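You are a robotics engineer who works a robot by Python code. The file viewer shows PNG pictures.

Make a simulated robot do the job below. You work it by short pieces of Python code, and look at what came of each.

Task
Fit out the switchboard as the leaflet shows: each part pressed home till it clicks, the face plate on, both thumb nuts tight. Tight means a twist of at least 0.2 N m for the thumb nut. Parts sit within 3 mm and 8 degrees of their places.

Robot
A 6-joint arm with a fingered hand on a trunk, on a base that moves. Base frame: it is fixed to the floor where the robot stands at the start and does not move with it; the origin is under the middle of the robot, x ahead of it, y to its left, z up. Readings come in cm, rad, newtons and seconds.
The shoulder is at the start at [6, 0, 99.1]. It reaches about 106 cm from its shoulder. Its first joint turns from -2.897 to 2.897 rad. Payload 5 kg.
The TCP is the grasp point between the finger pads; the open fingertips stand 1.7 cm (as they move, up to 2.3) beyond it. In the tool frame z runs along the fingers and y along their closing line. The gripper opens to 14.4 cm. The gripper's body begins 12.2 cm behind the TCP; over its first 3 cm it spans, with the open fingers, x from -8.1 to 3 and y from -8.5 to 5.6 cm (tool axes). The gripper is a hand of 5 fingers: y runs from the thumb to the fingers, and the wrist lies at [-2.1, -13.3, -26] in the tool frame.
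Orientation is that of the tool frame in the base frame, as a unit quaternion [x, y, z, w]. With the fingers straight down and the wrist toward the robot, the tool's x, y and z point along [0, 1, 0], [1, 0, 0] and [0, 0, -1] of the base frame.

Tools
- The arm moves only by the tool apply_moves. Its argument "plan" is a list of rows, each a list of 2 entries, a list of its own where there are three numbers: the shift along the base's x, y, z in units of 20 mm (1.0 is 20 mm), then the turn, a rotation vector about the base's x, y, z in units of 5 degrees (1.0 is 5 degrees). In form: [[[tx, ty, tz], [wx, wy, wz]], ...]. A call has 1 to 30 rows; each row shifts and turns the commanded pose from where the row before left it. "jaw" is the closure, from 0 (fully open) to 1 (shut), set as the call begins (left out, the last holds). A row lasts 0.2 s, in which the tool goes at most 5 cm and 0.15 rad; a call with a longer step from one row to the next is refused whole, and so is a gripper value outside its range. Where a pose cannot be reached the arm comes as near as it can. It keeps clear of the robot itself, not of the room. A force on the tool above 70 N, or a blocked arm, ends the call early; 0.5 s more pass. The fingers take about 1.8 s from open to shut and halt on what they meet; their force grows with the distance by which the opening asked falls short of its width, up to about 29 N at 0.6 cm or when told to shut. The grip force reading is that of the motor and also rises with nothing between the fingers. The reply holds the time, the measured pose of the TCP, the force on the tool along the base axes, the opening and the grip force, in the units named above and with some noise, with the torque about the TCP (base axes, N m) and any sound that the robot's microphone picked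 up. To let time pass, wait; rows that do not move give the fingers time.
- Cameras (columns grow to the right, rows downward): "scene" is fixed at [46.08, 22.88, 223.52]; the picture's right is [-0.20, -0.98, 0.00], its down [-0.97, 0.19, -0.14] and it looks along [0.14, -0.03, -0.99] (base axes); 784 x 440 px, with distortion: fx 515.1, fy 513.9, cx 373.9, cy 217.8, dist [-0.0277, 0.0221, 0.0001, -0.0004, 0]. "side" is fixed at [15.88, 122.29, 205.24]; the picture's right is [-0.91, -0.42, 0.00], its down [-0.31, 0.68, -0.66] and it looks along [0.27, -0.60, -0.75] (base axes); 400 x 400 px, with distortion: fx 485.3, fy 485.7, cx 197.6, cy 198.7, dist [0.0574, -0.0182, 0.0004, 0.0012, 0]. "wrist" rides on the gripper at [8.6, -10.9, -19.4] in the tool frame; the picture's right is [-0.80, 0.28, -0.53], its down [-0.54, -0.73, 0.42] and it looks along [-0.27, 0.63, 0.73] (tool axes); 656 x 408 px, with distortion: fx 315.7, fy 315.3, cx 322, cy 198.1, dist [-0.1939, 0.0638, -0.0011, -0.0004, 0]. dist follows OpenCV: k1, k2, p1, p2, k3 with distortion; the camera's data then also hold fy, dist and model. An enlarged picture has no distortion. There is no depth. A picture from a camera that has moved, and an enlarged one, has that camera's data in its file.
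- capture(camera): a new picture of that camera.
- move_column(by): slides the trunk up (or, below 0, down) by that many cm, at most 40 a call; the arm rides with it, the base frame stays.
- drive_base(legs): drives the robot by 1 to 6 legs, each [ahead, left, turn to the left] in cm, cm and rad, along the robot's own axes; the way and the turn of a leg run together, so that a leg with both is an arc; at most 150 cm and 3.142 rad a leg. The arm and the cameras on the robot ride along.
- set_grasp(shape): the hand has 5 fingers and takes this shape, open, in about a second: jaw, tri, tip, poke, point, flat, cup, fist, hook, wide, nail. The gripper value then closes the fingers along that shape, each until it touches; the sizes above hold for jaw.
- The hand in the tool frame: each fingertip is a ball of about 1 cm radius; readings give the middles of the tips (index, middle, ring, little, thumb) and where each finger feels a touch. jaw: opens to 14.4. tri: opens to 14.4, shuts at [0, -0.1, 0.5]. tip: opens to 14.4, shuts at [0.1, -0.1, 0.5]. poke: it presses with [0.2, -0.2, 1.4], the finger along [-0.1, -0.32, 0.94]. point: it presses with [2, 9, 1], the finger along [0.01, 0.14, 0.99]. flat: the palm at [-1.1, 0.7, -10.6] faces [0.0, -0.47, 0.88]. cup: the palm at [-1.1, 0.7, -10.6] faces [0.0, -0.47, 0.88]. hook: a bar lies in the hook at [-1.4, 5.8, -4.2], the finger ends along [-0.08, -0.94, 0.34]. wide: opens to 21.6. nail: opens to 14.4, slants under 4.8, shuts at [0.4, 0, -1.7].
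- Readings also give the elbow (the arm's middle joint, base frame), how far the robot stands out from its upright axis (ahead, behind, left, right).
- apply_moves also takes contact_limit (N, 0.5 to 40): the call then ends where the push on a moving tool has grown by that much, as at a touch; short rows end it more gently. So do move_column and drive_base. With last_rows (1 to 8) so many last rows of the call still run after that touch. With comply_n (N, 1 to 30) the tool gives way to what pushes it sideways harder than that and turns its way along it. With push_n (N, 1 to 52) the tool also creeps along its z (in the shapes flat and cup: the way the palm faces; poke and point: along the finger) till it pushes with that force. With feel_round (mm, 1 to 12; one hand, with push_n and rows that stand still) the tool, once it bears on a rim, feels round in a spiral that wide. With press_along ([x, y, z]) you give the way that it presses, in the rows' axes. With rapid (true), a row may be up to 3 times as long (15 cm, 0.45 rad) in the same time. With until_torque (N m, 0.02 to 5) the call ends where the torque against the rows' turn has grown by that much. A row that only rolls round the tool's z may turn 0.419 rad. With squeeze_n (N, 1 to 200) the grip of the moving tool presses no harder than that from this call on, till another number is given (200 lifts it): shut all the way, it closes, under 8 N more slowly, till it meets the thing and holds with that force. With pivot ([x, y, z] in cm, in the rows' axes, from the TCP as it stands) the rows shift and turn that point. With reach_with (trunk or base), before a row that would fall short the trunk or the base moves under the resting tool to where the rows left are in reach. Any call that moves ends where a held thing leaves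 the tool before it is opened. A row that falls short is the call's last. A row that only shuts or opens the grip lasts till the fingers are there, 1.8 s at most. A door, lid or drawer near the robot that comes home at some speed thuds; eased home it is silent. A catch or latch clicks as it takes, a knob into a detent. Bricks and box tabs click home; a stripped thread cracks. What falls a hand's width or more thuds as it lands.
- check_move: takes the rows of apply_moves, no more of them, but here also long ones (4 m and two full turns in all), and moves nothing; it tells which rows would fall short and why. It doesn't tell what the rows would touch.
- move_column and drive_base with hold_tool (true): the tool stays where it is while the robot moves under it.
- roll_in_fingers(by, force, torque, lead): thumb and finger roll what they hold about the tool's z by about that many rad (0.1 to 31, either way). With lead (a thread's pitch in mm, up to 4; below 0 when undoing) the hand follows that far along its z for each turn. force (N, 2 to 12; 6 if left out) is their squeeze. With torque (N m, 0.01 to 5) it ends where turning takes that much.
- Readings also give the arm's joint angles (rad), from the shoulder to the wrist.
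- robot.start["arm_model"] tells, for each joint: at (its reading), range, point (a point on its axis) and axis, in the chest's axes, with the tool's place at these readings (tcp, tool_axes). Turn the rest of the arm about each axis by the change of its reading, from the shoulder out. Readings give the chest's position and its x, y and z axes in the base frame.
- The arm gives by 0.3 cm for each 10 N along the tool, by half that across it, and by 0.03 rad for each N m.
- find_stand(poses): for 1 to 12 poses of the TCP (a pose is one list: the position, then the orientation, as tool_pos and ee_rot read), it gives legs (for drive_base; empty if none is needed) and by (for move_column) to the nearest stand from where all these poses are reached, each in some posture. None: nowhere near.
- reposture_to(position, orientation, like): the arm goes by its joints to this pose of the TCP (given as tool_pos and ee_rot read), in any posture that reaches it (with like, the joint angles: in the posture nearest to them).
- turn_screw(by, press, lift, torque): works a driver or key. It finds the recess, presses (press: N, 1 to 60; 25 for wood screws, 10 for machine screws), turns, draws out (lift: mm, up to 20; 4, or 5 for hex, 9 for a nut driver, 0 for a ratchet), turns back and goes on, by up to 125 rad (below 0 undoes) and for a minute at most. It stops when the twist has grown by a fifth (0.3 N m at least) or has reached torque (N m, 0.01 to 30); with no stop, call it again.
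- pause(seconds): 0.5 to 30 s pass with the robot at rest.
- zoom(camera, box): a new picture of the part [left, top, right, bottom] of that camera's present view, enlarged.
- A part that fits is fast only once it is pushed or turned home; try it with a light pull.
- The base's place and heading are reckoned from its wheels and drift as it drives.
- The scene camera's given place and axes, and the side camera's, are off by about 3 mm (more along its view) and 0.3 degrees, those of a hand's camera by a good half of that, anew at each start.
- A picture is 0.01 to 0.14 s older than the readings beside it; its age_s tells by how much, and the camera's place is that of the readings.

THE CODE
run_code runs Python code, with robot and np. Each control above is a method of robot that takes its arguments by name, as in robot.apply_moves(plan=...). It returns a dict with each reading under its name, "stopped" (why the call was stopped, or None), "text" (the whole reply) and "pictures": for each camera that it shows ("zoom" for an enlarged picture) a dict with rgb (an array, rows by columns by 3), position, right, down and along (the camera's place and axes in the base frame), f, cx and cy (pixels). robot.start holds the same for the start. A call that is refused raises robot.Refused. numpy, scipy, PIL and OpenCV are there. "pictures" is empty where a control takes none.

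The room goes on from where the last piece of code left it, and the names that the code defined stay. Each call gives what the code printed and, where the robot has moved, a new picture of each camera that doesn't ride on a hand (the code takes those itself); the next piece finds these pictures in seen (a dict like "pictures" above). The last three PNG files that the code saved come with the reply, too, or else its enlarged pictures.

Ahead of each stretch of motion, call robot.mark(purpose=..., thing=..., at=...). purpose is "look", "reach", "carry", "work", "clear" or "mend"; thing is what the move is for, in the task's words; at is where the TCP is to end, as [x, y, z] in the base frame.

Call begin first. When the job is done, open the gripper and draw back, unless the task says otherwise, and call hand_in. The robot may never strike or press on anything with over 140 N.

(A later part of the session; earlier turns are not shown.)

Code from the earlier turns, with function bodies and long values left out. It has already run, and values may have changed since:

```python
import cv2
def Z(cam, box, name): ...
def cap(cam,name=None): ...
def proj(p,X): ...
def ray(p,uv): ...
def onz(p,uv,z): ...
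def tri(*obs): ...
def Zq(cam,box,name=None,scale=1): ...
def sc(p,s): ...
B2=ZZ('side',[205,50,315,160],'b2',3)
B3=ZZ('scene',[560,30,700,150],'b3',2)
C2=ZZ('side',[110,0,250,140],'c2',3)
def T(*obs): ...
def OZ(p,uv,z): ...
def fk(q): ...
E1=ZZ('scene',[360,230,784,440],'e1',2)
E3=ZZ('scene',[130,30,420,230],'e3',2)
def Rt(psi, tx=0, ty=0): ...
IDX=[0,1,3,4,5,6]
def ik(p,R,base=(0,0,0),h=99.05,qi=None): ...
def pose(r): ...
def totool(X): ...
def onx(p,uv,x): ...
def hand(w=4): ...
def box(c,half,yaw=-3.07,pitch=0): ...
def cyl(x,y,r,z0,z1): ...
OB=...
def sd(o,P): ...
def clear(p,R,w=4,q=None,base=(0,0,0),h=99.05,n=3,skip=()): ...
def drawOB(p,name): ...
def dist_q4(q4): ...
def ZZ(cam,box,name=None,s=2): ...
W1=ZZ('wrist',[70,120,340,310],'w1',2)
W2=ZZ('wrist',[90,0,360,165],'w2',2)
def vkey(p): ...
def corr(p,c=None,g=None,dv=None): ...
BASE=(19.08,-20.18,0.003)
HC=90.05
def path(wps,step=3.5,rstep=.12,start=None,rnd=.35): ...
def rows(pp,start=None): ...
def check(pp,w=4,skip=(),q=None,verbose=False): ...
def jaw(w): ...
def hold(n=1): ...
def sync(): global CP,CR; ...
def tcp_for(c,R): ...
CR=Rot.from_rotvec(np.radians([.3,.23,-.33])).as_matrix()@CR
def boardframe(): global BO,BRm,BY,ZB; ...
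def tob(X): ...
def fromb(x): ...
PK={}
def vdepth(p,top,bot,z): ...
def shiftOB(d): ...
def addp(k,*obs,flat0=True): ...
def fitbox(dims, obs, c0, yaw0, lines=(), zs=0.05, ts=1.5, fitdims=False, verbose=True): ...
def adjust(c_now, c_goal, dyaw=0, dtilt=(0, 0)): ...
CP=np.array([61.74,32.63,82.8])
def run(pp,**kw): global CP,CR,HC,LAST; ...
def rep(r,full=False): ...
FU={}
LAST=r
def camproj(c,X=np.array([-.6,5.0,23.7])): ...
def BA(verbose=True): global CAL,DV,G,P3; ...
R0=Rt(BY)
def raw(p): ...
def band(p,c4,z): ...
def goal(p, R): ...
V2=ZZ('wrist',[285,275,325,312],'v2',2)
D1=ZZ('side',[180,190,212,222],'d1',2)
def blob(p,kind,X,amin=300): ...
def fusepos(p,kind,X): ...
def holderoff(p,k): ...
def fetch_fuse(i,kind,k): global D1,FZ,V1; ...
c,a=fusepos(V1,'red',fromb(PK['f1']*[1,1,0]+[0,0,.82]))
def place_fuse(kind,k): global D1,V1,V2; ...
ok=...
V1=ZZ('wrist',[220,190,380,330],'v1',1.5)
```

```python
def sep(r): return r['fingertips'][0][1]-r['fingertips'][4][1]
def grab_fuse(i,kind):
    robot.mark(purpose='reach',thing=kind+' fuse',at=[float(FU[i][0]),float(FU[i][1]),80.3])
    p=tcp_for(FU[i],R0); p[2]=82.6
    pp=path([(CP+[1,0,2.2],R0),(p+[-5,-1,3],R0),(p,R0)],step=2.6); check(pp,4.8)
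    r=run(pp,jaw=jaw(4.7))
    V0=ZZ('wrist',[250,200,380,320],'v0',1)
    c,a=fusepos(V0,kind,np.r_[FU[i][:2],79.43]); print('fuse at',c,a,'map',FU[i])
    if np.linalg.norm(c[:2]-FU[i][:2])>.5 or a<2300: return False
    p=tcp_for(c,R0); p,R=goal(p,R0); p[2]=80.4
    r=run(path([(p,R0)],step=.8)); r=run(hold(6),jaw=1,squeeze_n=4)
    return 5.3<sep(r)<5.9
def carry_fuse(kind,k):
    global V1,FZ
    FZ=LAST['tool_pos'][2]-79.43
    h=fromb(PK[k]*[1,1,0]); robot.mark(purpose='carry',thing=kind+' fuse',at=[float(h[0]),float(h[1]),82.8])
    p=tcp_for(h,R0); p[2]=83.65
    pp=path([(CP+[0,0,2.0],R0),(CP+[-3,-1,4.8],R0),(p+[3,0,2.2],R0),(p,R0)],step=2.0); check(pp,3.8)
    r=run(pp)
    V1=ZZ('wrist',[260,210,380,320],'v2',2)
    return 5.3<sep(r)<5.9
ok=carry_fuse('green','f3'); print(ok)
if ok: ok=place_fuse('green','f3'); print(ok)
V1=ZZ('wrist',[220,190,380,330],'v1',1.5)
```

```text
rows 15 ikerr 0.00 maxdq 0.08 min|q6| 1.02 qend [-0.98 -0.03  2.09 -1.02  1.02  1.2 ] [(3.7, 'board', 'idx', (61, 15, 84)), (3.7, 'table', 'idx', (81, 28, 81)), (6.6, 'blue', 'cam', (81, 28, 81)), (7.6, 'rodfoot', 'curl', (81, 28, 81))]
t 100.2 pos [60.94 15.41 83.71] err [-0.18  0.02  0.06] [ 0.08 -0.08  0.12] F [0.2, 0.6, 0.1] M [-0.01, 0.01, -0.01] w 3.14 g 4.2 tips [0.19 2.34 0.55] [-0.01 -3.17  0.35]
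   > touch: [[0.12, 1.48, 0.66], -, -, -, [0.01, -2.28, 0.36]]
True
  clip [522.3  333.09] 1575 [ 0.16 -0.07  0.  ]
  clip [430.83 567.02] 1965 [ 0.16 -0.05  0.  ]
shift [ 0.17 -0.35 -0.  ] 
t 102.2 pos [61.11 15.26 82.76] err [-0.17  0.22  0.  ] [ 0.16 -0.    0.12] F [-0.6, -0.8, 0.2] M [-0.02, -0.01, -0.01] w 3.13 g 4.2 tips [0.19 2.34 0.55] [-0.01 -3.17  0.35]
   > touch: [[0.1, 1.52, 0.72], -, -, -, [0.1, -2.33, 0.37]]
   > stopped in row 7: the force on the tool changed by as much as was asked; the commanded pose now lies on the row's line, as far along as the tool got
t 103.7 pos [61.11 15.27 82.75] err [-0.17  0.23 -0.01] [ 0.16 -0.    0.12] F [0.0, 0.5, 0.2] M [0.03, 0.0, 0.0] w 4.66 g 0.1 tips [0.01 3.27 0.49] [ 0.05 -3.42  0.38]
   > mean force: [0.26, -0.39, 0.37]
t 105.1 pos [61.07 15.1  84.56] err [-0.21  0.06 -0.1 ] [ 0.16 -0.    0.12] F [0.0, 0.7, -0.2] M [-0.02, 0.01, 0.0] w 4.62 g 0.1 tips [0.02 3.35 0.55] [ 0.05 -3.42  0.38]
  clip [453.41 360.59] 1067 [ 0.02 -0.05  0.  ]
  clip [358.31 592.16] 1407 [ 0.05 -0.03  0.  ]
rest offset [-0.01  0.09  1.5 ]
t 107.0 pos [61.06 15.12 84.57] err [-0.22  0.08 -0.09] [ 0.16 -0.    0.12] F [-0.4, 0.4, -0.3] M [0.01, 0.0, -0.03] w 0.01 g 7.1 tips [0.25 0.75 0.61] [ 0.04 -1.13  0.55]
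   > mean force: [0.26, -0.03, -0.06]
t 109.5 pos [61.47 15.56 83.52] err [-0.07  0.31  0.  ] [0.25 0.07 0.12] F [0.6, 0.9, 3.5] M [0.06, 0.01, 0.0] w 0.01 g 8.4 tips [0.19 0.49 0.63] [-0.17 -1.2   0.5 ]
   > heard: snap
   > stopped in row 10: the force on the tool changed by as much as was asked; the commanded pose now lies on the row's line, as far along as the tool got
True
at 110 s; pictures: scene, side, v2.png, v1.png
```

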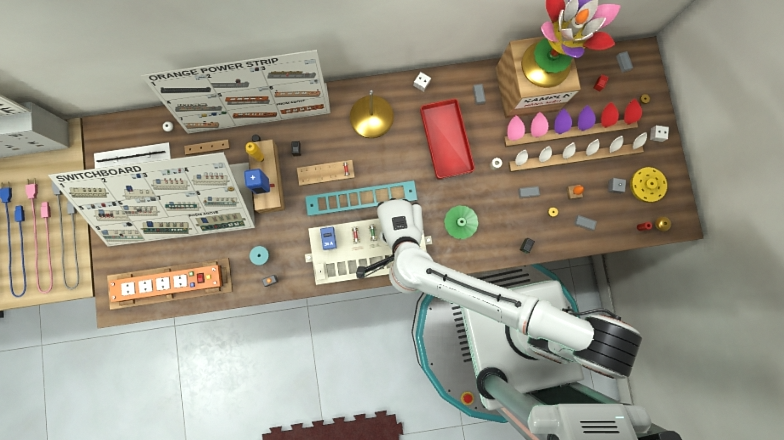

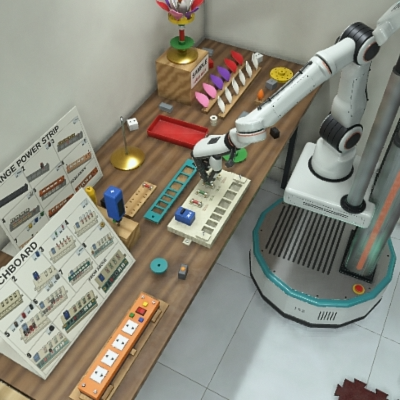

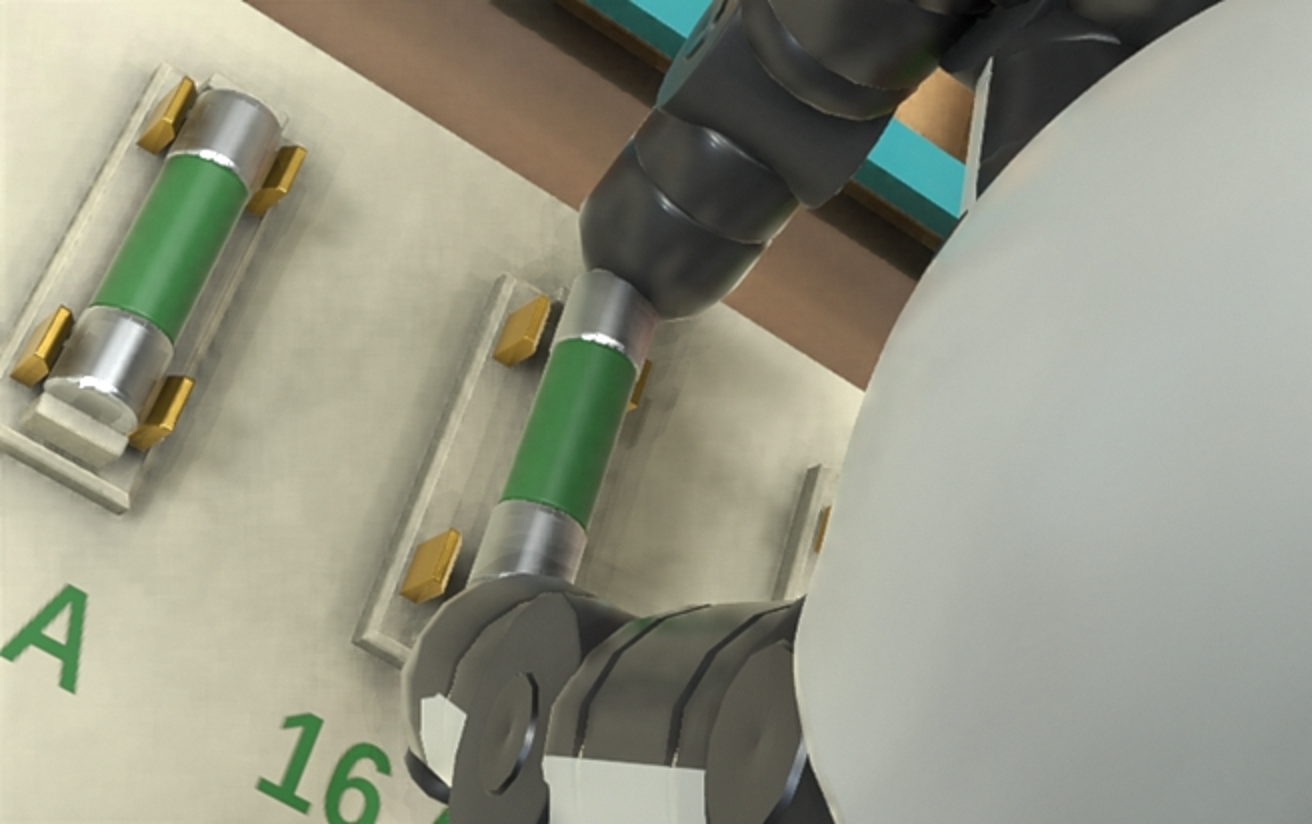

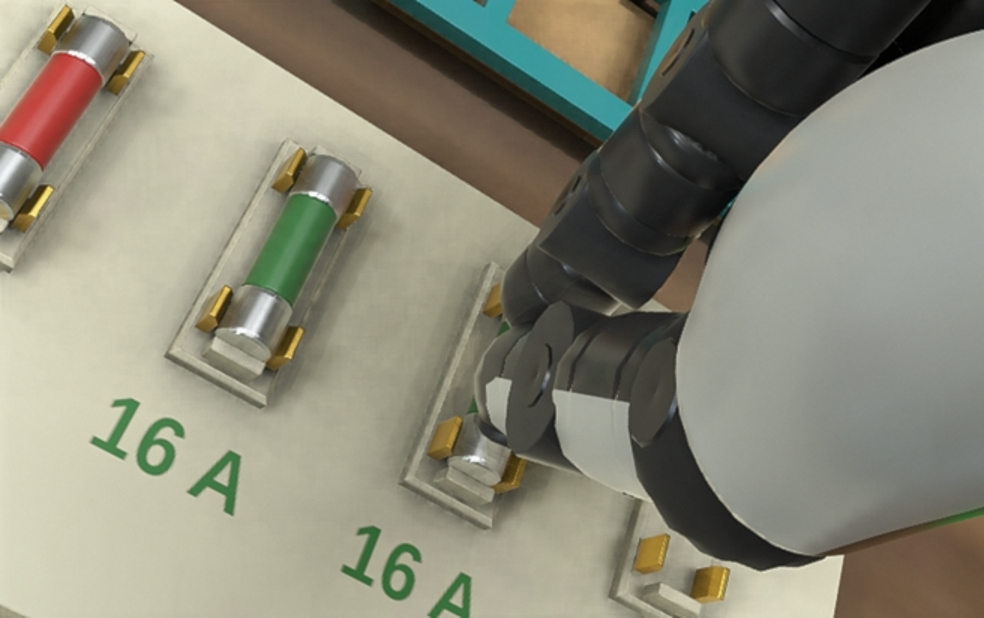

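```python
ok=grab_fuse(4,'red'); print(ok)
if ok: ok=carry_fuse('red','f4'); print(ok)
if ok: ok=place_fuse('red','f4'); print(ok)
V1=ZZ('wrist',[200,170,380,330],'v1',1.5)
```

```text
rows 11 ikerr 0.00 maxdq 0.09 min|q6| 1.00 qend [-0.78  0.5   1.42 -0.9   1.    0.91] [(4.8, 'board', 'idx', (62, 15, 85)), (4.9, 'table', 'idx', (81, 24, 83)), (6.8, 'rodfoot', 'curl', (81, 24, 83)), (9.0, 'rod', 'palm', (81, 24, 83))]
t 112.9 pos [80.98 24.13 82.52] err [-0.06  0.16 -0.08] [ 0.16 -0.    0.12] F [0.2, 0.0, 0.6] M [-0.04, 0.0, -0.01] w 4.78 g 0.0 tips [0.   3.35 0.57] [ 0.02 -3.66  0.41]
fuse at [80.75 24.   79.43] 2732 map [80.77 24.06 79.51]
t 114.0 pos [80.95 23.89 80.31] err [-0.14  0.14 -0.09] [ 0.16 -0.    0.12] F [-0.4, -0.4, -0.6] M [-0.01, -0.03, -0.06] w 4.78 g 0.1 tips [0.   3.35 0.57] [ 0.02 -3.66  0.41]
t 115.9 pos [81.04 24.   80.33] err [-0.05  0.25 -0.07] [ 0.16 -0.17  0.12] F [0.5, -0.6, 1.8] M [-0.01, -0.02, 0.0] w 3.54 g 4.3 tips [-0.03  2.39  0.47] [ 0.03 -3.19  0.47]
   > mean force: [0.45, 0.15, 1.76]
   > touch: [[0.07, 1.76, 0.92], -, -, -, [-0.05, -2.38, 0.71]]
True
rows 16 ikerr 0.00 maxdq 0.07 min|q6| 0.96 qend [-0.92 -0.14  2.21 -1.    0.97  1.17] [(3.6, 'table', 'idx', (81, 24, 81)), (3.7, 'board', 'idx', (61, 11, 84)), (5.8, 'rodfoot', 'curl', (81, 24, 81)), (8.9, 'rod', 'palm', (81, 24, 81))]
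t 119.6 pos [60.71 10.9  83.83] err [-0.15  0.29  0.18] [ 0.16 -0.17  0.12] F [-0.6, -0.4, -0.4] M [0.0, 0.04, -0.01] w 3.52 g 3.7 tips [-0.03  2.39  0.47] [ 0.03 -3.19  0.47]
   > touch: [[-0.01, 1.61, 0.54], -, -, -, [-0.03, -2.19, 0.39]]
True
  clip [522.69 335.08] 1710 [ 0.07 -0.01  0.  ]
  clip [431.72 568.89] 2104 [0.06 0.   0.  ]
shift [ 0.25 -0.25 -0.  ] 
t 121.6 pos [60.95 10.55 82.52] err [-0.16  0.19  0.  ] [ 0.08 -0.08  0.04] F [-1.1, -0.1, 1.1] M [0.01, 0.02, -0.02] w 3.52 g 4.1 tips [-0.03  2.39  0.47] [ 0.03 -3.19  0.47]
   > touch: [[-0.01, 1.59, 0.56], -, -, -, [0.09, -2.24, 0.46]]
   > stopped in row 8: the force on the tool changed by as much as was asked; the commanded pose now lies on the row's line, as far along as the tool got
t 123.7 pos [61.08 10.47 82.56] err [-0.03  0.11  0.04] [ 0.08 -0.08  0.04] F [-0.6, 1.0, 1.3] M [-0.02, 0.02, 0.01] w 4.53 g 0.1 tips [0.   3.36 0.57] [-0.04 -3.38  0.37]
   > mean force: [-0.01, -0.04, 0.22]
   > touch: [-, -, -, -, [0.05, -2.71, 0.97]]
t 124.6 pos [61.04 10.58 84.64] err [-0.07  0.22  0.22] [ 0.08 -0.08  0.04] F [-0.5, -1.0, 0.4] M [-0.02, -0.01, 0.03] w 4.53 g 0.1 tips [0.   3.36 0.57] [-0.04 -3.38  0.37]
  clip [464.82 371.92] 1145 [-0.12 -0.03  0.  ]
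  clip [369.01 603.68] 1961 [-0.08  0.01  0.  ]
rest offset [0.03 0.06 1.5 ]
t 126.7 pos [61.02 10.44 84.57] err [-0.09  0.08  0.15] [ 0.08 -0.08  0.04] F [0.1, 0.1, 0.3] M [-0.02, 0.03, -0.03] w 0.02 g 8.2 tips [0.13 0.69 0.59] [ 0.   -1.12  0.4 ]
   > mean force: [0.05, -0.01, 0.01]
t 129.0 pos [61.02 10.76 83.42] err [0.01 0.27 0.  ] [ 0.4  -0.09  0.2 ] F [0.2, 0.5, 2.6] M [-0.01, 0.02, -0.03] w 0.02 g 8.3 tips [0.21 0.64 0.53] [-0.04 -1.03  0.43]
   > heard: snap
   > stopped in row 9: the force on the tool changed by as much as was asked; the commanded pose now lies on the row's line, as far along as the tool got
True
at 129 s; pictures: scene, side, v0.png, v2.png, v1.png
```

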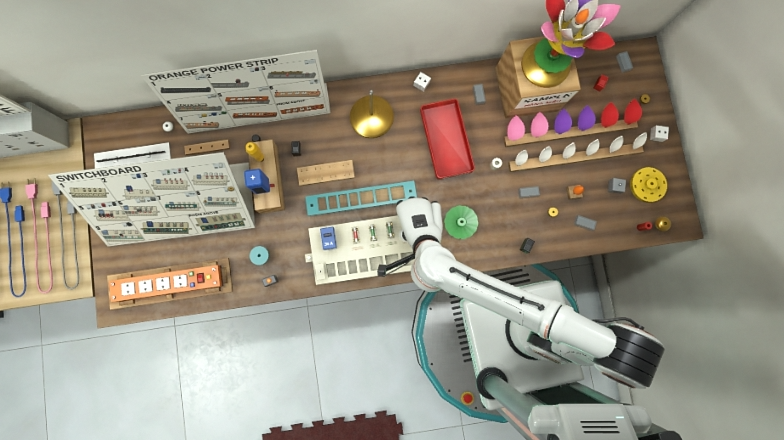

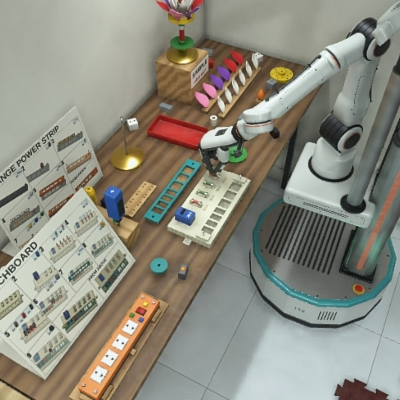

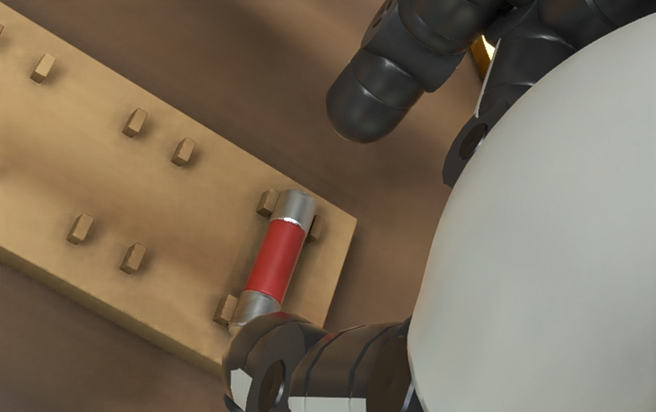

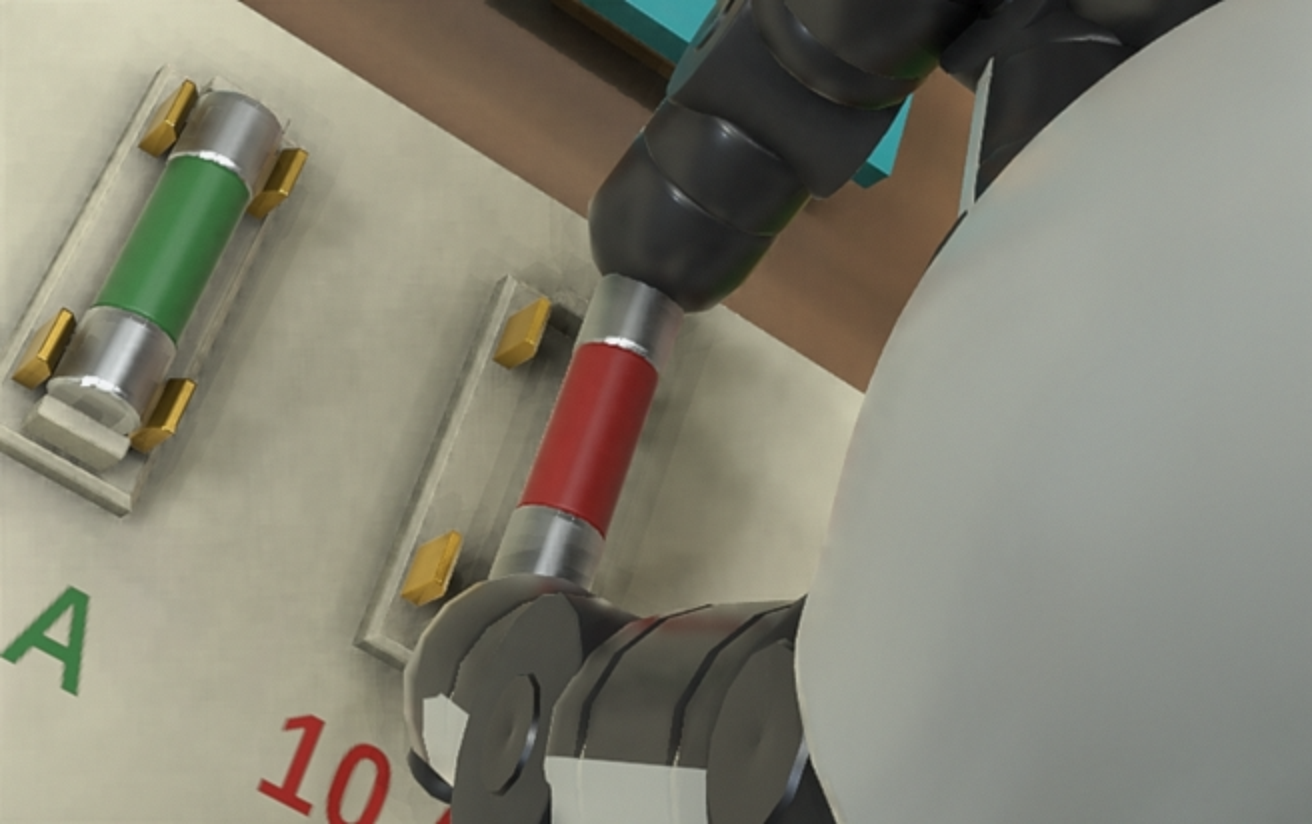

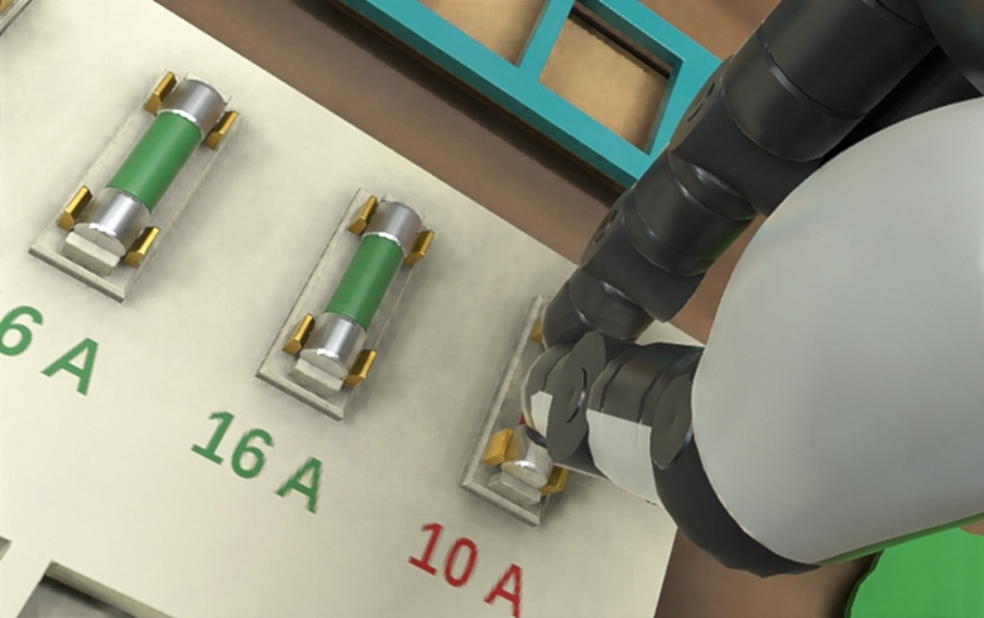

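```python
V1=ZZ('wrist',[270,100,480,330],'v1',2)
D1=ZZ('side',[185,130,245,190],'d1',2.5)
S1=ZZ('scene',[590,0,784,130],'s1',2)
```

```text
at 129 s; pictures: v1.png, d1.png, s1.png
```

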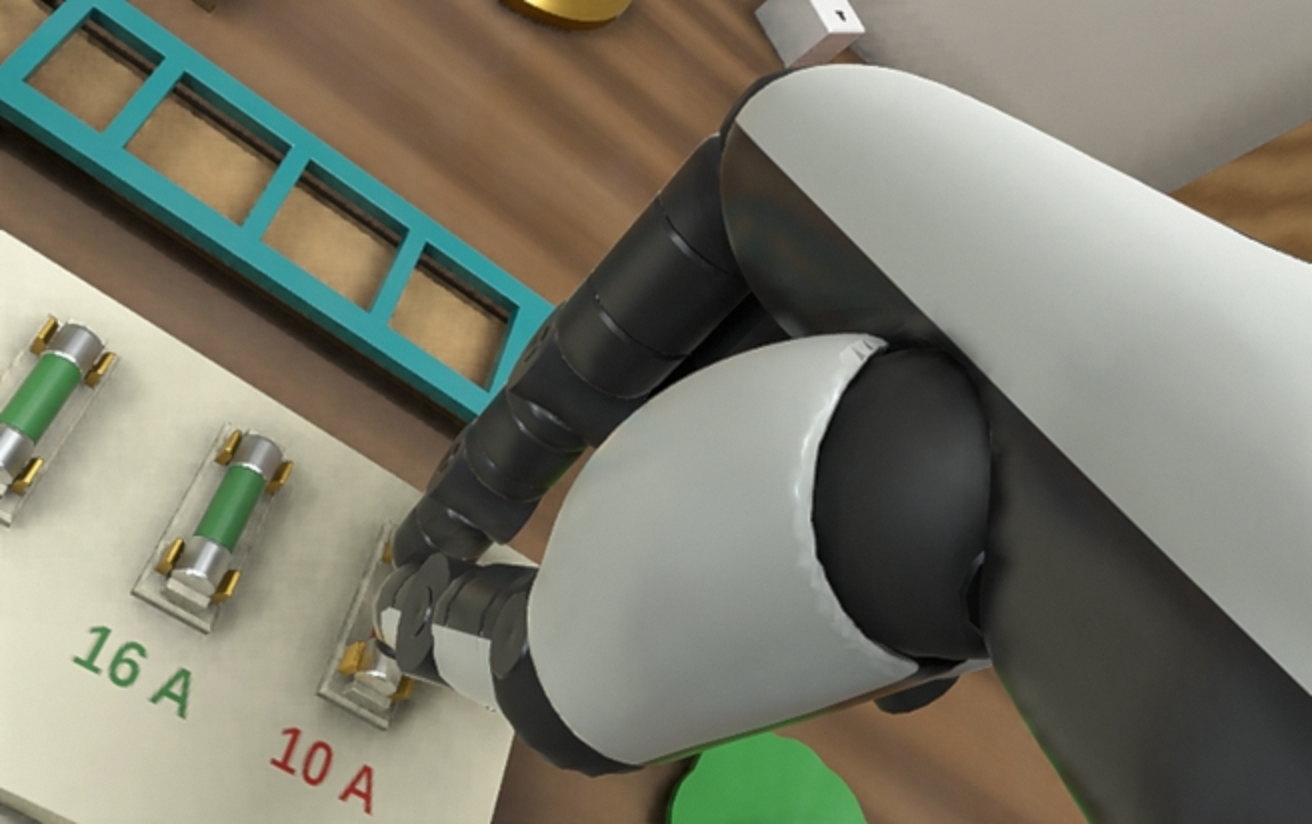

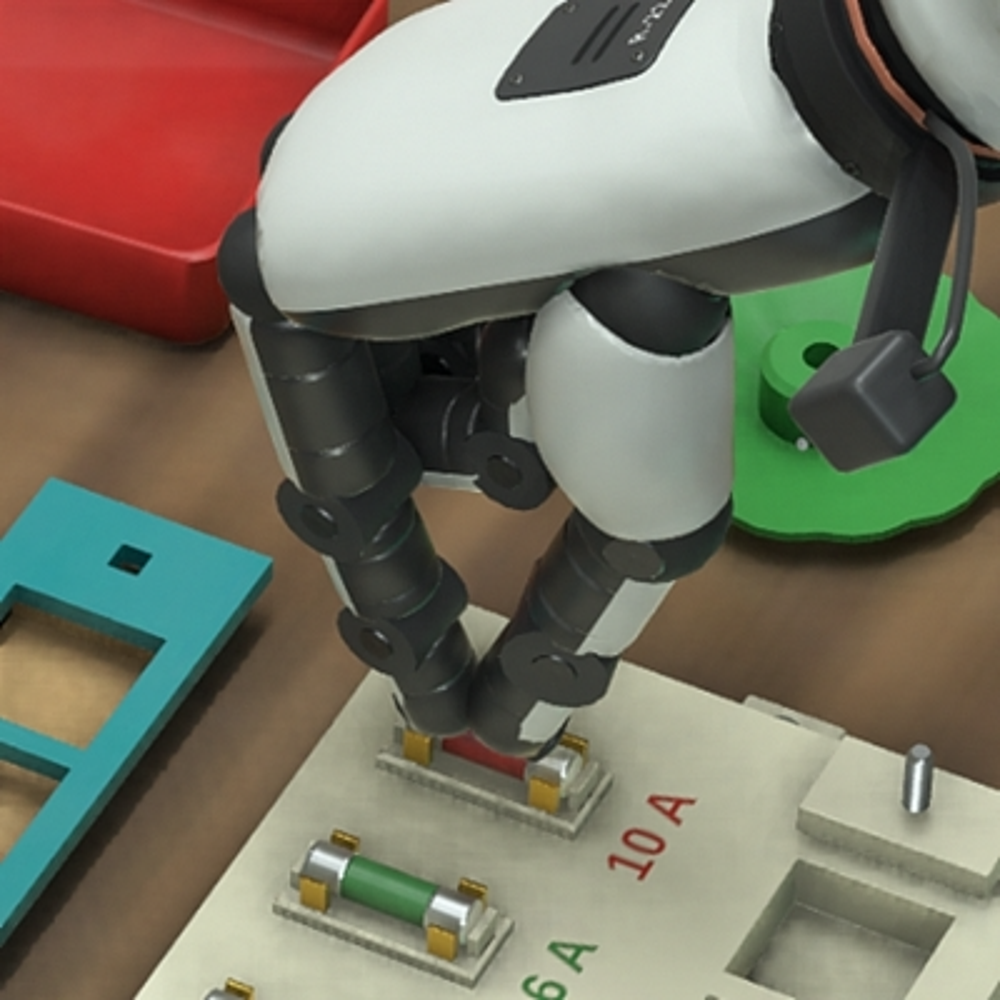

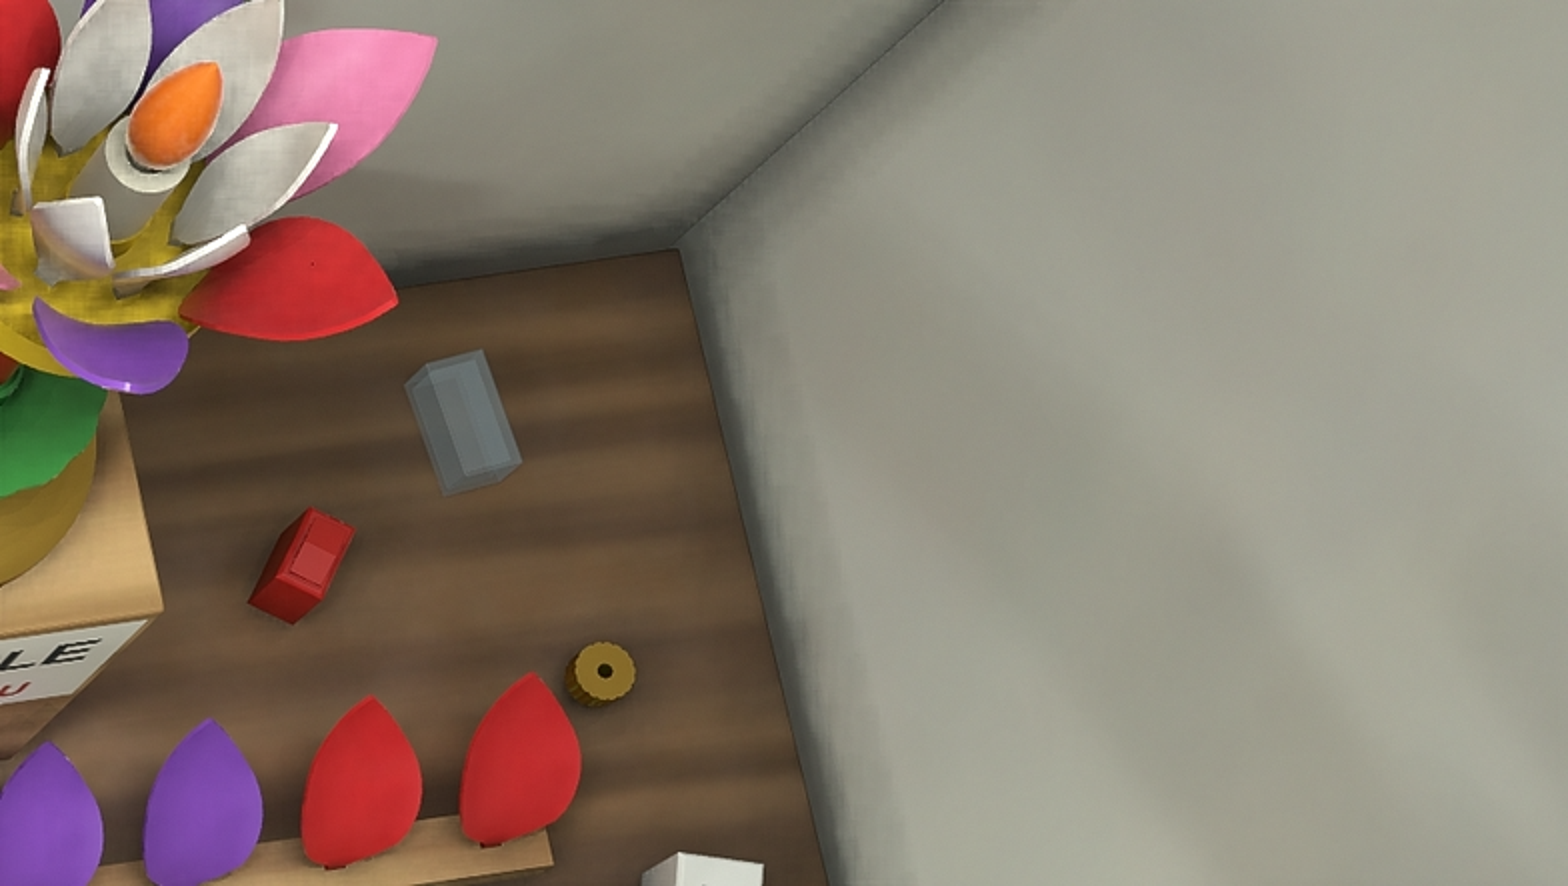

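```python
tp,tR=pose(LAST)
for n,a,b in [('iDIP',(448,465),(375,641)),('iPIP',(537,345),(317,520)),('tIP',(417,610),(555,668)),('tMCP',(512,630),(633,560))]: print(n,totool(T((V1,a),(D1,b))))
print('mDIP',onx(D1,(503,467),-.4),'iMCP',onx(D1,(272,265),1.1),'cam',onx(D1,(873,400),8.8), 'camsize',170/D1['f']*np.linalg.norm(D1['position']-tp)*.9)
def vplane(p,uv):
    o,d=ray(corr(p),uv); n=np.array([-d[1],d[0]]); n/=np.linalg.norm(n); return n,n@o[:2]
for a,b in [((942,0),(810,300)),((690,228),(808,100))]:
    n1,c1=vplane(S1,a); n2,c2=vplane(C2,b); print('wall corner',np.linalg.solve([n1,n2],[c1,c2]))
print('table corner',P3['corner'],OZ(S1,(679,249),78.05),'right edge',OZ(S1,(827,886),78.05),OZ(E1,(1268,97),78.05),'back',OZ(S1,(400,287),78.05),OZ(E3,(1560,156),78.05))
print('red6',T((B3,(819,508)),(B2,(285,5))),'base',T((B3,(773,693)),(B2,(395,167))))
print('red5',T((B3,(645,533)),(B2,(211,88)),(W1,(1214,144))),'base',T((B3,(604,717)),(B2,(324,252))))
print('white6',T((B3,(904,754)),(B2,(523,35)),(W1,(1287,380))),'base',T((B3,(812,874)),(B2,(560,214)),(W1,(1171,493))))
print('white1',T((B2,(148,495)),(W2,(417,367))),T((B2,(198,684)),(W2,(335,573))),'pink1',T((C2,(730,781)),(W2,(606,286))))
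print('rack ends',T((B2,(616,193)),(W1,(1199,545))),OZ(B3,(842,712),79.2),OZ(B3,(835,675),79.2))
print('red6 sides',[OZ(B3,u,82) for u in[(741,630),(871,610)]],'white6 sides',[OZ(W1,u,82.3) for u in[(1175,430),(1262,455)]])
print({k:P3[k] for k in ['c1FL','c1FR','c2a','c2b','c3FL','c3FR','flame','boxFL','boxNL','boxNR','bead','nut1','regFL','regFR','regNR']})
```

```text
iDIP [ 1.23  1.8  -1.02]
iPIP [ 1.81  2.96 -4.64]
tIP [ 1.43 -2.43 -2.43]
tMCP [ 1.73 -4.12 -6.67]
mDIP [-0.4  -0.21 -5.66] iMCP [  1.1    4.42 -10.52] cam [  8.8  -11.76 -20.29] camsize 3.2367741757676516
wall corner [103.1  -75.31]
wall corner [104.01 -76.87]
table corner [102.69 -75.16  77.78] [102.51 -75.02  78.05] right edge [ 73.08 -73.32  78.05] [ 41.11 -71.57  78.05] back [103.28 -62.48  78.05] [106.05 -12.48  78.05]
red6 [ 82.93 -59.18  85.33] base [ 77.57 -58.93  79.28]
red5 [ 83.38 -52.49  85.26] base [ 77.99 -52.13  79.26]
white6 [ 72.57 -58.7   86.94] base [ 70.2  -58.73  79.15]
white1 [ 74.43 -24.76  87.01] [ 72.05 -24.61  79.17] pink1 [ 84.94 -25.35  85.25]
rack ends [ 68.59 -60.83  79.36] [ 76.27 -61.44  79.2 ] [ 77.79 -61.57  79.2 ]
red6 sides [array([ 79.66, -56.85,  82.  ]), array([ 79.43, -62.02,  82.  ])] white6 sides [array([ 70.87, -56.73,  82.3 ]), array([ 72.33, -60.98,  82.3 ])]
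{'c1FL': array([ 65.33, -23.14,  79.93]), 'c1FR': array([ 64.76, -28.46,  79.94]), 'c2a': array([ 54.42, -37.51,  79.94]), 'c2b': array([ 51.74, -42.14,  79.94]), 'c3FL': array([ 97.81, -17.23,  79.93]), 'c3FR': array([ 97.63, -19.8 ,  79.95]), 'flame': array([ 61.2 , -38.5 ,  85.02]), 'boxFL': array([102.42, -25.39,  94.74]), 'boxNL': array([ 86.54, -24.54,  94.73]), 'boxNR': array([ 85.78, -40.32,  94.76]), 'bead': array([ 73.56, -18.16,  81.06]), 'nut1': array([ 56.82, -30.96,  79.37]), 'regFL': array([ 62.79, -49.59,  80.8 ]), 'regFR': array([ 61.54, -52.9 ,  80.93]), 'regNR': array([ 58.16, -51.69,  80.95])}
at 129 s; pictures: none, as the robot has not moved
```

```python
def hand(w=4):
    S=[]
    def seg(a,b,r,n,nm):
        for t in np.linspace(0,1,n): S.append((nm,*(np.array(a)*(1-t)+np.array(b)*t),r))
    yi=w/2+.9; yt=w/2+1.2; bow=np.sin(np.pi*min(w,14)/14)
    it=(0.1,yi,.55); idp=(.3,1.8+(yi-.64)*.75+.3*bow,-1.1); ip=(.7,2.96+(yi-.64)*.44+.4*bow,-4.6); im=(1.1,4.45,-10.6)
    S.append(('tip',*it,.95)); S.append(('tip',.1,yi+.4,1.35,.5)); S.append(('idx',*idp,1.15)); seg(idp,ip,1.2,4,'idx'); seg(ip,im,1.25,5,'idx')
    tt=(0,-yt,.4); ti=(.3,-(2.43+(yt-1.05)*.71+.25*bow),-2.4); tm=(.5,-(4.12+(yt-1.05)*.27+.2*bow),-6.7); tc=(1,-3.7,-13)
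    S.append(('tip',*tt,1.08)); S.append(('tip',0,-yt-.55,1.3,.5)); seg(tt,ti,1.1,3,'tip'); seg(ti,tm,1.3,4,'thumb'); seg(tm,tc,1.6,2,'thumb'); seg(np.array(tm)*.7+np.array(tc)*.3,np.array(tm)*.3+np.array(tc)*.7,2.2,2,'thumb')
    for m,p,d,t in [((-1.8,4.6,-10.3),(-1.6,4.4,-4.4),(-1.4,.5,-4.4),(-1.4,-.5,-6.1)),((-4.5,4,-10.3),(-4,4.0,-4.8),(-3.8,.3,-5.4),(-3.6,-1,-7.6)),((-6.9,2.8,-10.3),(-6.2,2.8,-5.4),(-5.6,0,-5.8),(-5.2,-1.3,-8))]:
        seg(m,p,1.25,4,'curl'); seg(p,d,1.15,3,'curl'); S.append(('curl',*t,1))
    for x in (1.2,-2.3,-6): seg((x,3,-11.8),(x*.7-.6,-5,-17),2.2,5,'palm')
    seg((-2.1,-7,-18.2),(-2.1,-11,-23),3.6,3,'flange'); S.append(('wrist',-2.1,-13.3,-26,6))
    S.append(('cam',8.8,-11.6,-20.2,2.1)); seg((1,-8.5,-19),(7,-10.8,-20),1.2,3,'cam')
    return [s[0] for s in S],np.array([s[1:] for s in S],float)
ZT=78.05
for k in('petalsA','petalsB'): OB.pop(k,None)
for i in range(6):
    o=np.array([.37,6.77,0])*i
    OB['pA%d'%(6-i)]=box(np.array([80.4,-59.1,82.1])+o,(.9,2.6,4.2),-3.1,41)
    OB['pB%d'%(6-i)]=box(np.array([71.4,-58.75,83])+o,(1.0,2.2,4.1),-3.1,17)
OB['rackA']=box((78.6,-41.8,78.65),(1.3,19.9,.65)); OB['rackB']=box((70.9,-41.5,78.65),(1.3,19.6,.65))
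OB['table']=box((76,10,ZT-2),(31,84,2)); OB['backwall']=box((106.75+.4+10,0,130),(10,200,130),-3.1); OB['rightwall']=box((73,-73.3-.4-10,130),(200,10,130),-3.15)
OB['board']=box(BO-[0,0,1.15],(7.9,15.8,1.15)); OB['breaker']=box(fromb(PK['brk']+[0,0,1.9]),(2.9,1.8,1.9)); OB['wbead']=cyl(73.56,-18.16,1.4,ZT,81.1)
OB['tray']=box((84.8,-6.6,79.2),(10.6,5.4,1.2),1)
for n,p,cands in [('cov1',(64.0,-25.7,79.9),[(-96.3,0),(83.7,-15),(83.7,-22)]),('cov2',(52.0,-39.2,79.9),[(-120,0),(60,0),(60,-15)]),('cov3',(95.1,-18.3,79.9),[(3,-15),(3,-20),(3,-25)]),('cov4',(96.5,-63.1,79.9),[(2,0),(2,-10),(2,-20)])]:
    for psi,ty in cands:
        R=Rt(psi,0,ty); qi=np.array([.5,.3,0,1.8,-.3,1,1.2 if psi<-60 else -1.5]); q,e=ik(p,R,BASE,HC,qi)
        w=[(np.array([68,0,90.]),Rt(-3)),(np.array([70,-20,92.]),Rt((psi-3)/2)),(np.array(p)+[0,0,6],R),(np.array(p),R)]
        print(n,psi,ty,q[IDX],round(e,1),clear(p,R,6.3,q,BASE,HC,n=4,skip=('table',)),robot.check_move(plan=rows(w))['text'].split('\n')[0][:90])
```

```text
cov1 -96.3 0 [-0.2  -0.03  2.19 -1.08  1.51  1.73] 0.0 [(5.1, 'rackB', 'tip'), (5.7, 'pB1', 'tip'), (5.8, 'flamebox', 'idx'), (6.0, 'pB2', 'idx')] every row is in reach
cov1 83.7 -15 [ 0.51 -0.07  2.24  0.38  1.37 -2.83] 0.0 [(3.1, 'pB1', 'curl'), (4.9, 'pB2', 'curl'), (5.2, 'rackB', 'tip'), (5.3, 'flame', 'thumb')] every row is in reach
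cov1 83.7 -22 [ 0.55 -0.13  2.33  0.49  1.3  -2.96] 0.0 [(4.1, 'pB1', 'curl'), (5.1, 'rackB', 'tip'), (5.4, 'flame', 'thumb'), (5.6, 'flamebox', 'thumb')] every row is in reach
cov2 -120 0 [ 0.2  -0.22  2.38 -1.08  1.52  1.73] 0.0 [(4.3, 'flamebox', 'thumb'), (4.4, 'flame', 'thumb'), (9.0, 'board', 'tip'), (9.6, 'tube', 'idx')] every row is in reach
cov2 60 0 [ 0.96 -0.04  2.21  0.12  1.59 -2.73] 0.0 [(-0.1, 'flame', 'curl'), (3.8, 'flamebox', 'curl'), (9.0, 'board', 'tip'), (9.6, 'tube', 'thumb')] every row is in reach
cov2 60 -15 [ 1.05 -0.21  2.38  0.3   1.46 -2.95] 0.0 [(1.5, 'flame', 'curl'), (4.6, 'flamebox', 'tip'), (9.0, 'board', 'tip'), (9.8, 'tube', 'thumb')] every row is in reach
cov3 3 -15 [-0.1   0.43  1.61 -0.66  0.58  0.19] 0.0 [(1.4, 'samplebox', 'curl'), (4.2, 'lampfoot', 'palm'), (4.7, 'tray', 'thumb'), (5.1, 'backwall', 'idx')] every row is in reach
cov3 3 -20 [-0.14  0.44  1.61 -0.84  0.63  0.3 ] 0.0 [(2.0, 'samplebox', 'curl'), (4.5, 'tray', 'thumb'), (5.2, 'backwall', 'idx'), (5.3, 'lampfoot', 'curl')] every row is in reach
cov3 3 -25 [-0.18  0.46  1.6  -1.    0.69  0.39] 0.0 [(2.6, 'samplebox', 'curl'), (4.2, 'tray', 'thumb'), (5.2, 'backwall', 'idx'), (6.2, 'lampfoot', 'curl')] every row is in reach
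cov4 2 0 [ 0.67  1.05  0.57  0.13  1.23 -1.18] 0.0 [(1.0, 'rightwall', 'arm'), (1.2, 'backwall', 'idx'), (6.3, 'pA6', 'thumb'), (9.0, 'board', 'tip')] every row is in reach
cov4 2 -10 [ 0.62  0.89  0.86  0.11  0.94 -1.13] 0.0 [(1.3, 'backwall', 'idx'), (5.6, 'rightwall', 'arm'), (6.1, 'pA6', 'thumb'), (8.1, 'pA5', 'thumb')] every row is in reach
cov4 2 -20 [ 0.57  0.79  1.05  0.03  0.69 -1.02] 0.0 [(1.3, 'backwall', 'idx'), (5.5, 'samplebox', 'cam'), (5.9, 'pA6', 'thumb'), (6.9, 'rightwall', 'curl')] every row is in reach
at 129 s; pictures: scene, side
```

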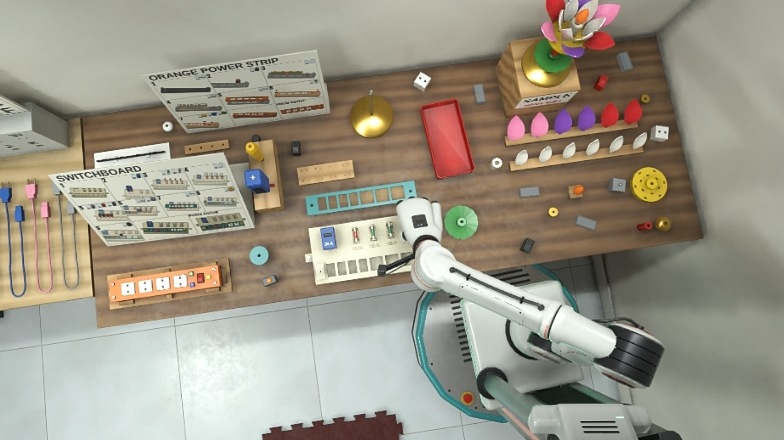

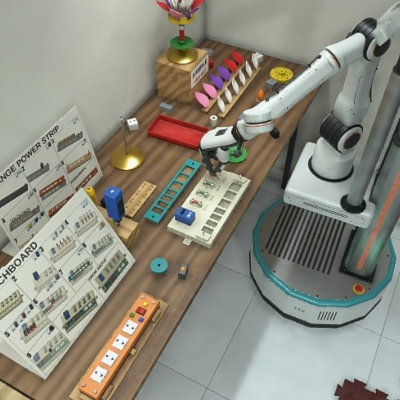

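```python
def chk(pp,w=4,skip=()):
    check(pp,w,skip=skip)
    t=[robot.check_move(plan=rows(pp))['text'].split('\n')[0][:200]] if len(pp)<=30 else ['long:'+robot.check_move(plan=rows(pp[1::2]))['text'].split('\n')[0][:200]]
    print(t[0]); return 'every row is in reach' in t[0]
R=Rt(-96.2); p=tcp_for((63.8,-25.7,0),R); p[2]=83
robot.mark(purpose='reach',thing='fuse cover',at=[float(p[0]),float(p[1]),80.0])
pp=path([(CP+[.5,0,2.5],CR),((65,-6,88),Rt(-55)),(p+[0,3,3.5],R),(p,R)],step=3,rstep=.14)
if chk(pp,6.4):
    r=run(pp,jaw=jaw(6.3))
    V1=ZZ('wrist',[240,200,380,340],'v1',2)
```

```text
rows 16 ikerr 0.00 maxdq 0.09 min|q6| 0.99 qend [-0.2  -0.08  2.16 -1.1   1.59  1.64] [(4.6, 'board', 'idx', (61, 10, 85)), (4.8, 'table', 'idx', (64, -26, 83)), (5.7, 'green', 'tip', (65, -12, 88)), (5.9, 'flame', 'idx', (64, -26, 83))]
every row is in reach
t 132.8 pos [ 63.61 -25.87  82.94] err [-0.08  0.1  -0.06] [-0.1   0.23  0.01] F [0.8, 0.0, -0.5] M [0.01, 0.02, -0.02] w 6.37 g 0.0 tips [-0.03  4.22  0.61] [ 0.   -4.36  0.44]
at 133 s; pictures: scene, side, v1.png
```

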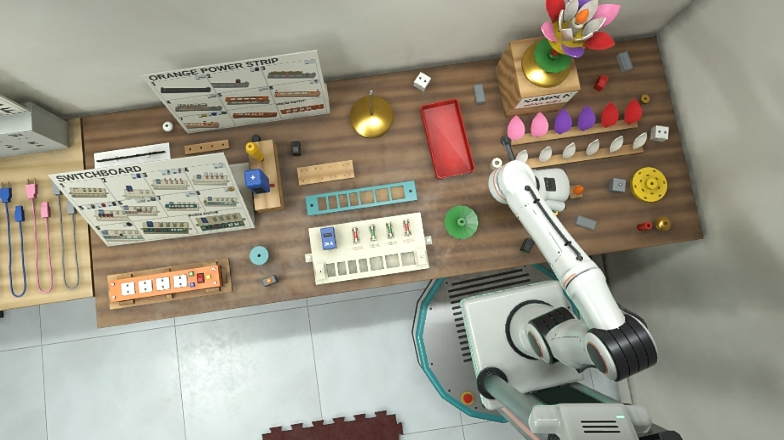

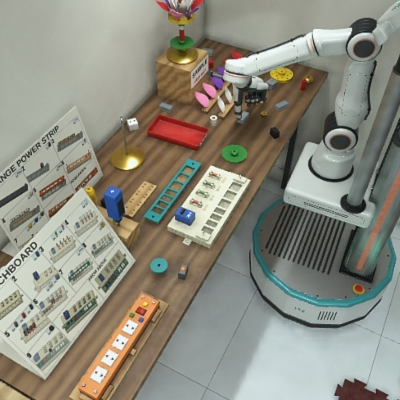

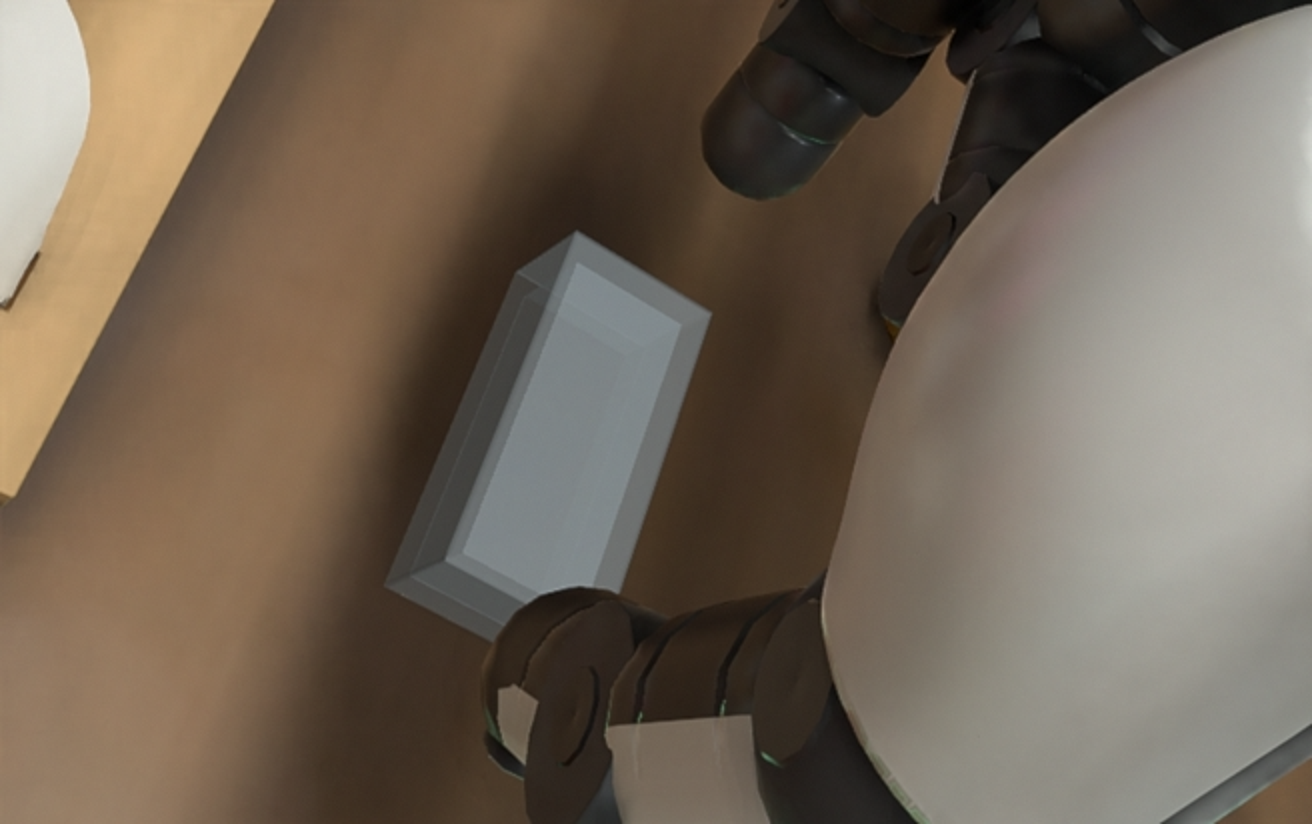

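```python
def cobs(p,FLt=None,FRt=None,NLt=None,FLb=None,NLb=None,NRt=None,NRb=None):
    return [(p,s,u) for s,u in [((1,1,1),FLt),((1,-1,1),FRt),((-1,1,1),NLt),((1,1,0),FLb),((-1,1,0),NLb),((-1,-1,1),NRt),((-1,-1,0),NRb)] if u is not None]
x=fitbox(np.array([5.35,2.55,1.9]),cobs(V1,(576,230),(713,314),(446,559),(517,273),(385,586)),(63.8,-25.7,ZT),-96.2,fitdims=True,ts=.05,lines=[(V1,(1,-1,1),(-1,-1,1),(620,595))])
DC=x[6:9]
def descend(c,R,zc,step=.9,corr_=True):
    p=tcp_for(np.r_[c[:2],zc],R); tp,tR=pose(LAST)
    if corr_: p[:2]+=(CP-tp)[:2]*.7
    print('  clear',clear(p,R,LAST['width'],n=3,skip=('table',)))
    return run(path([(p,R)],step=step))
R=Rt(x[3])
r=descend(x,R,ZT+1.48)
r=run(hold(6),jaw=1,squeeze_n=5)
V1=ZZ('wrist',[250,200,380,330],'v1',2)
```

```text
fit [ 63.9  -25.61  78.06 -95.59   0.     0.     5.36   2.6    2.04] res [ 0.5  1.1 -0.2 -0.2 -0.4  0.2 -0.3 -0.8  0.2 -0.3 -0.1  0.1  0.1  0.   0.1  0.5  1.4]
  clear [(5.3, 'rackB', 'tip'), (5.5, 'flamebox', 'idx'), (5.8, 'flame', 'idx')]
t 134.1 pos [ 63.77 -25.8   79.99] err [-0.08  0.15 -0.04] [-0.09  0.46 -0.02] F [-0.5, -0.3, -0.4] M [0.01, -0.01, 0.04] w 6.37 g 0.0 tips [-0.03  4.22  0.61] [ 0.   -4.36  0.44]
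t 136.1 pos [ 63.77 -25.8   80.03] err [-0.08  0.15  0.  ] [-0.1   0.23 -0.02] F [-0.2, -0.5, 0.1] M [0.01, 0.0, -0.01] w 5.07 g 5.2 tips [0.03 3.41 0.56] [ 0.03 -3.53  0.38]
   > mean force: [-0.06, 0.02, -0.2]
   > touch: [[0.03, 2.72, 0.56], -, -, -, [-0.11, -2.73, 0.43]]
at 136 s; pictures: scene, side, v1.png
```

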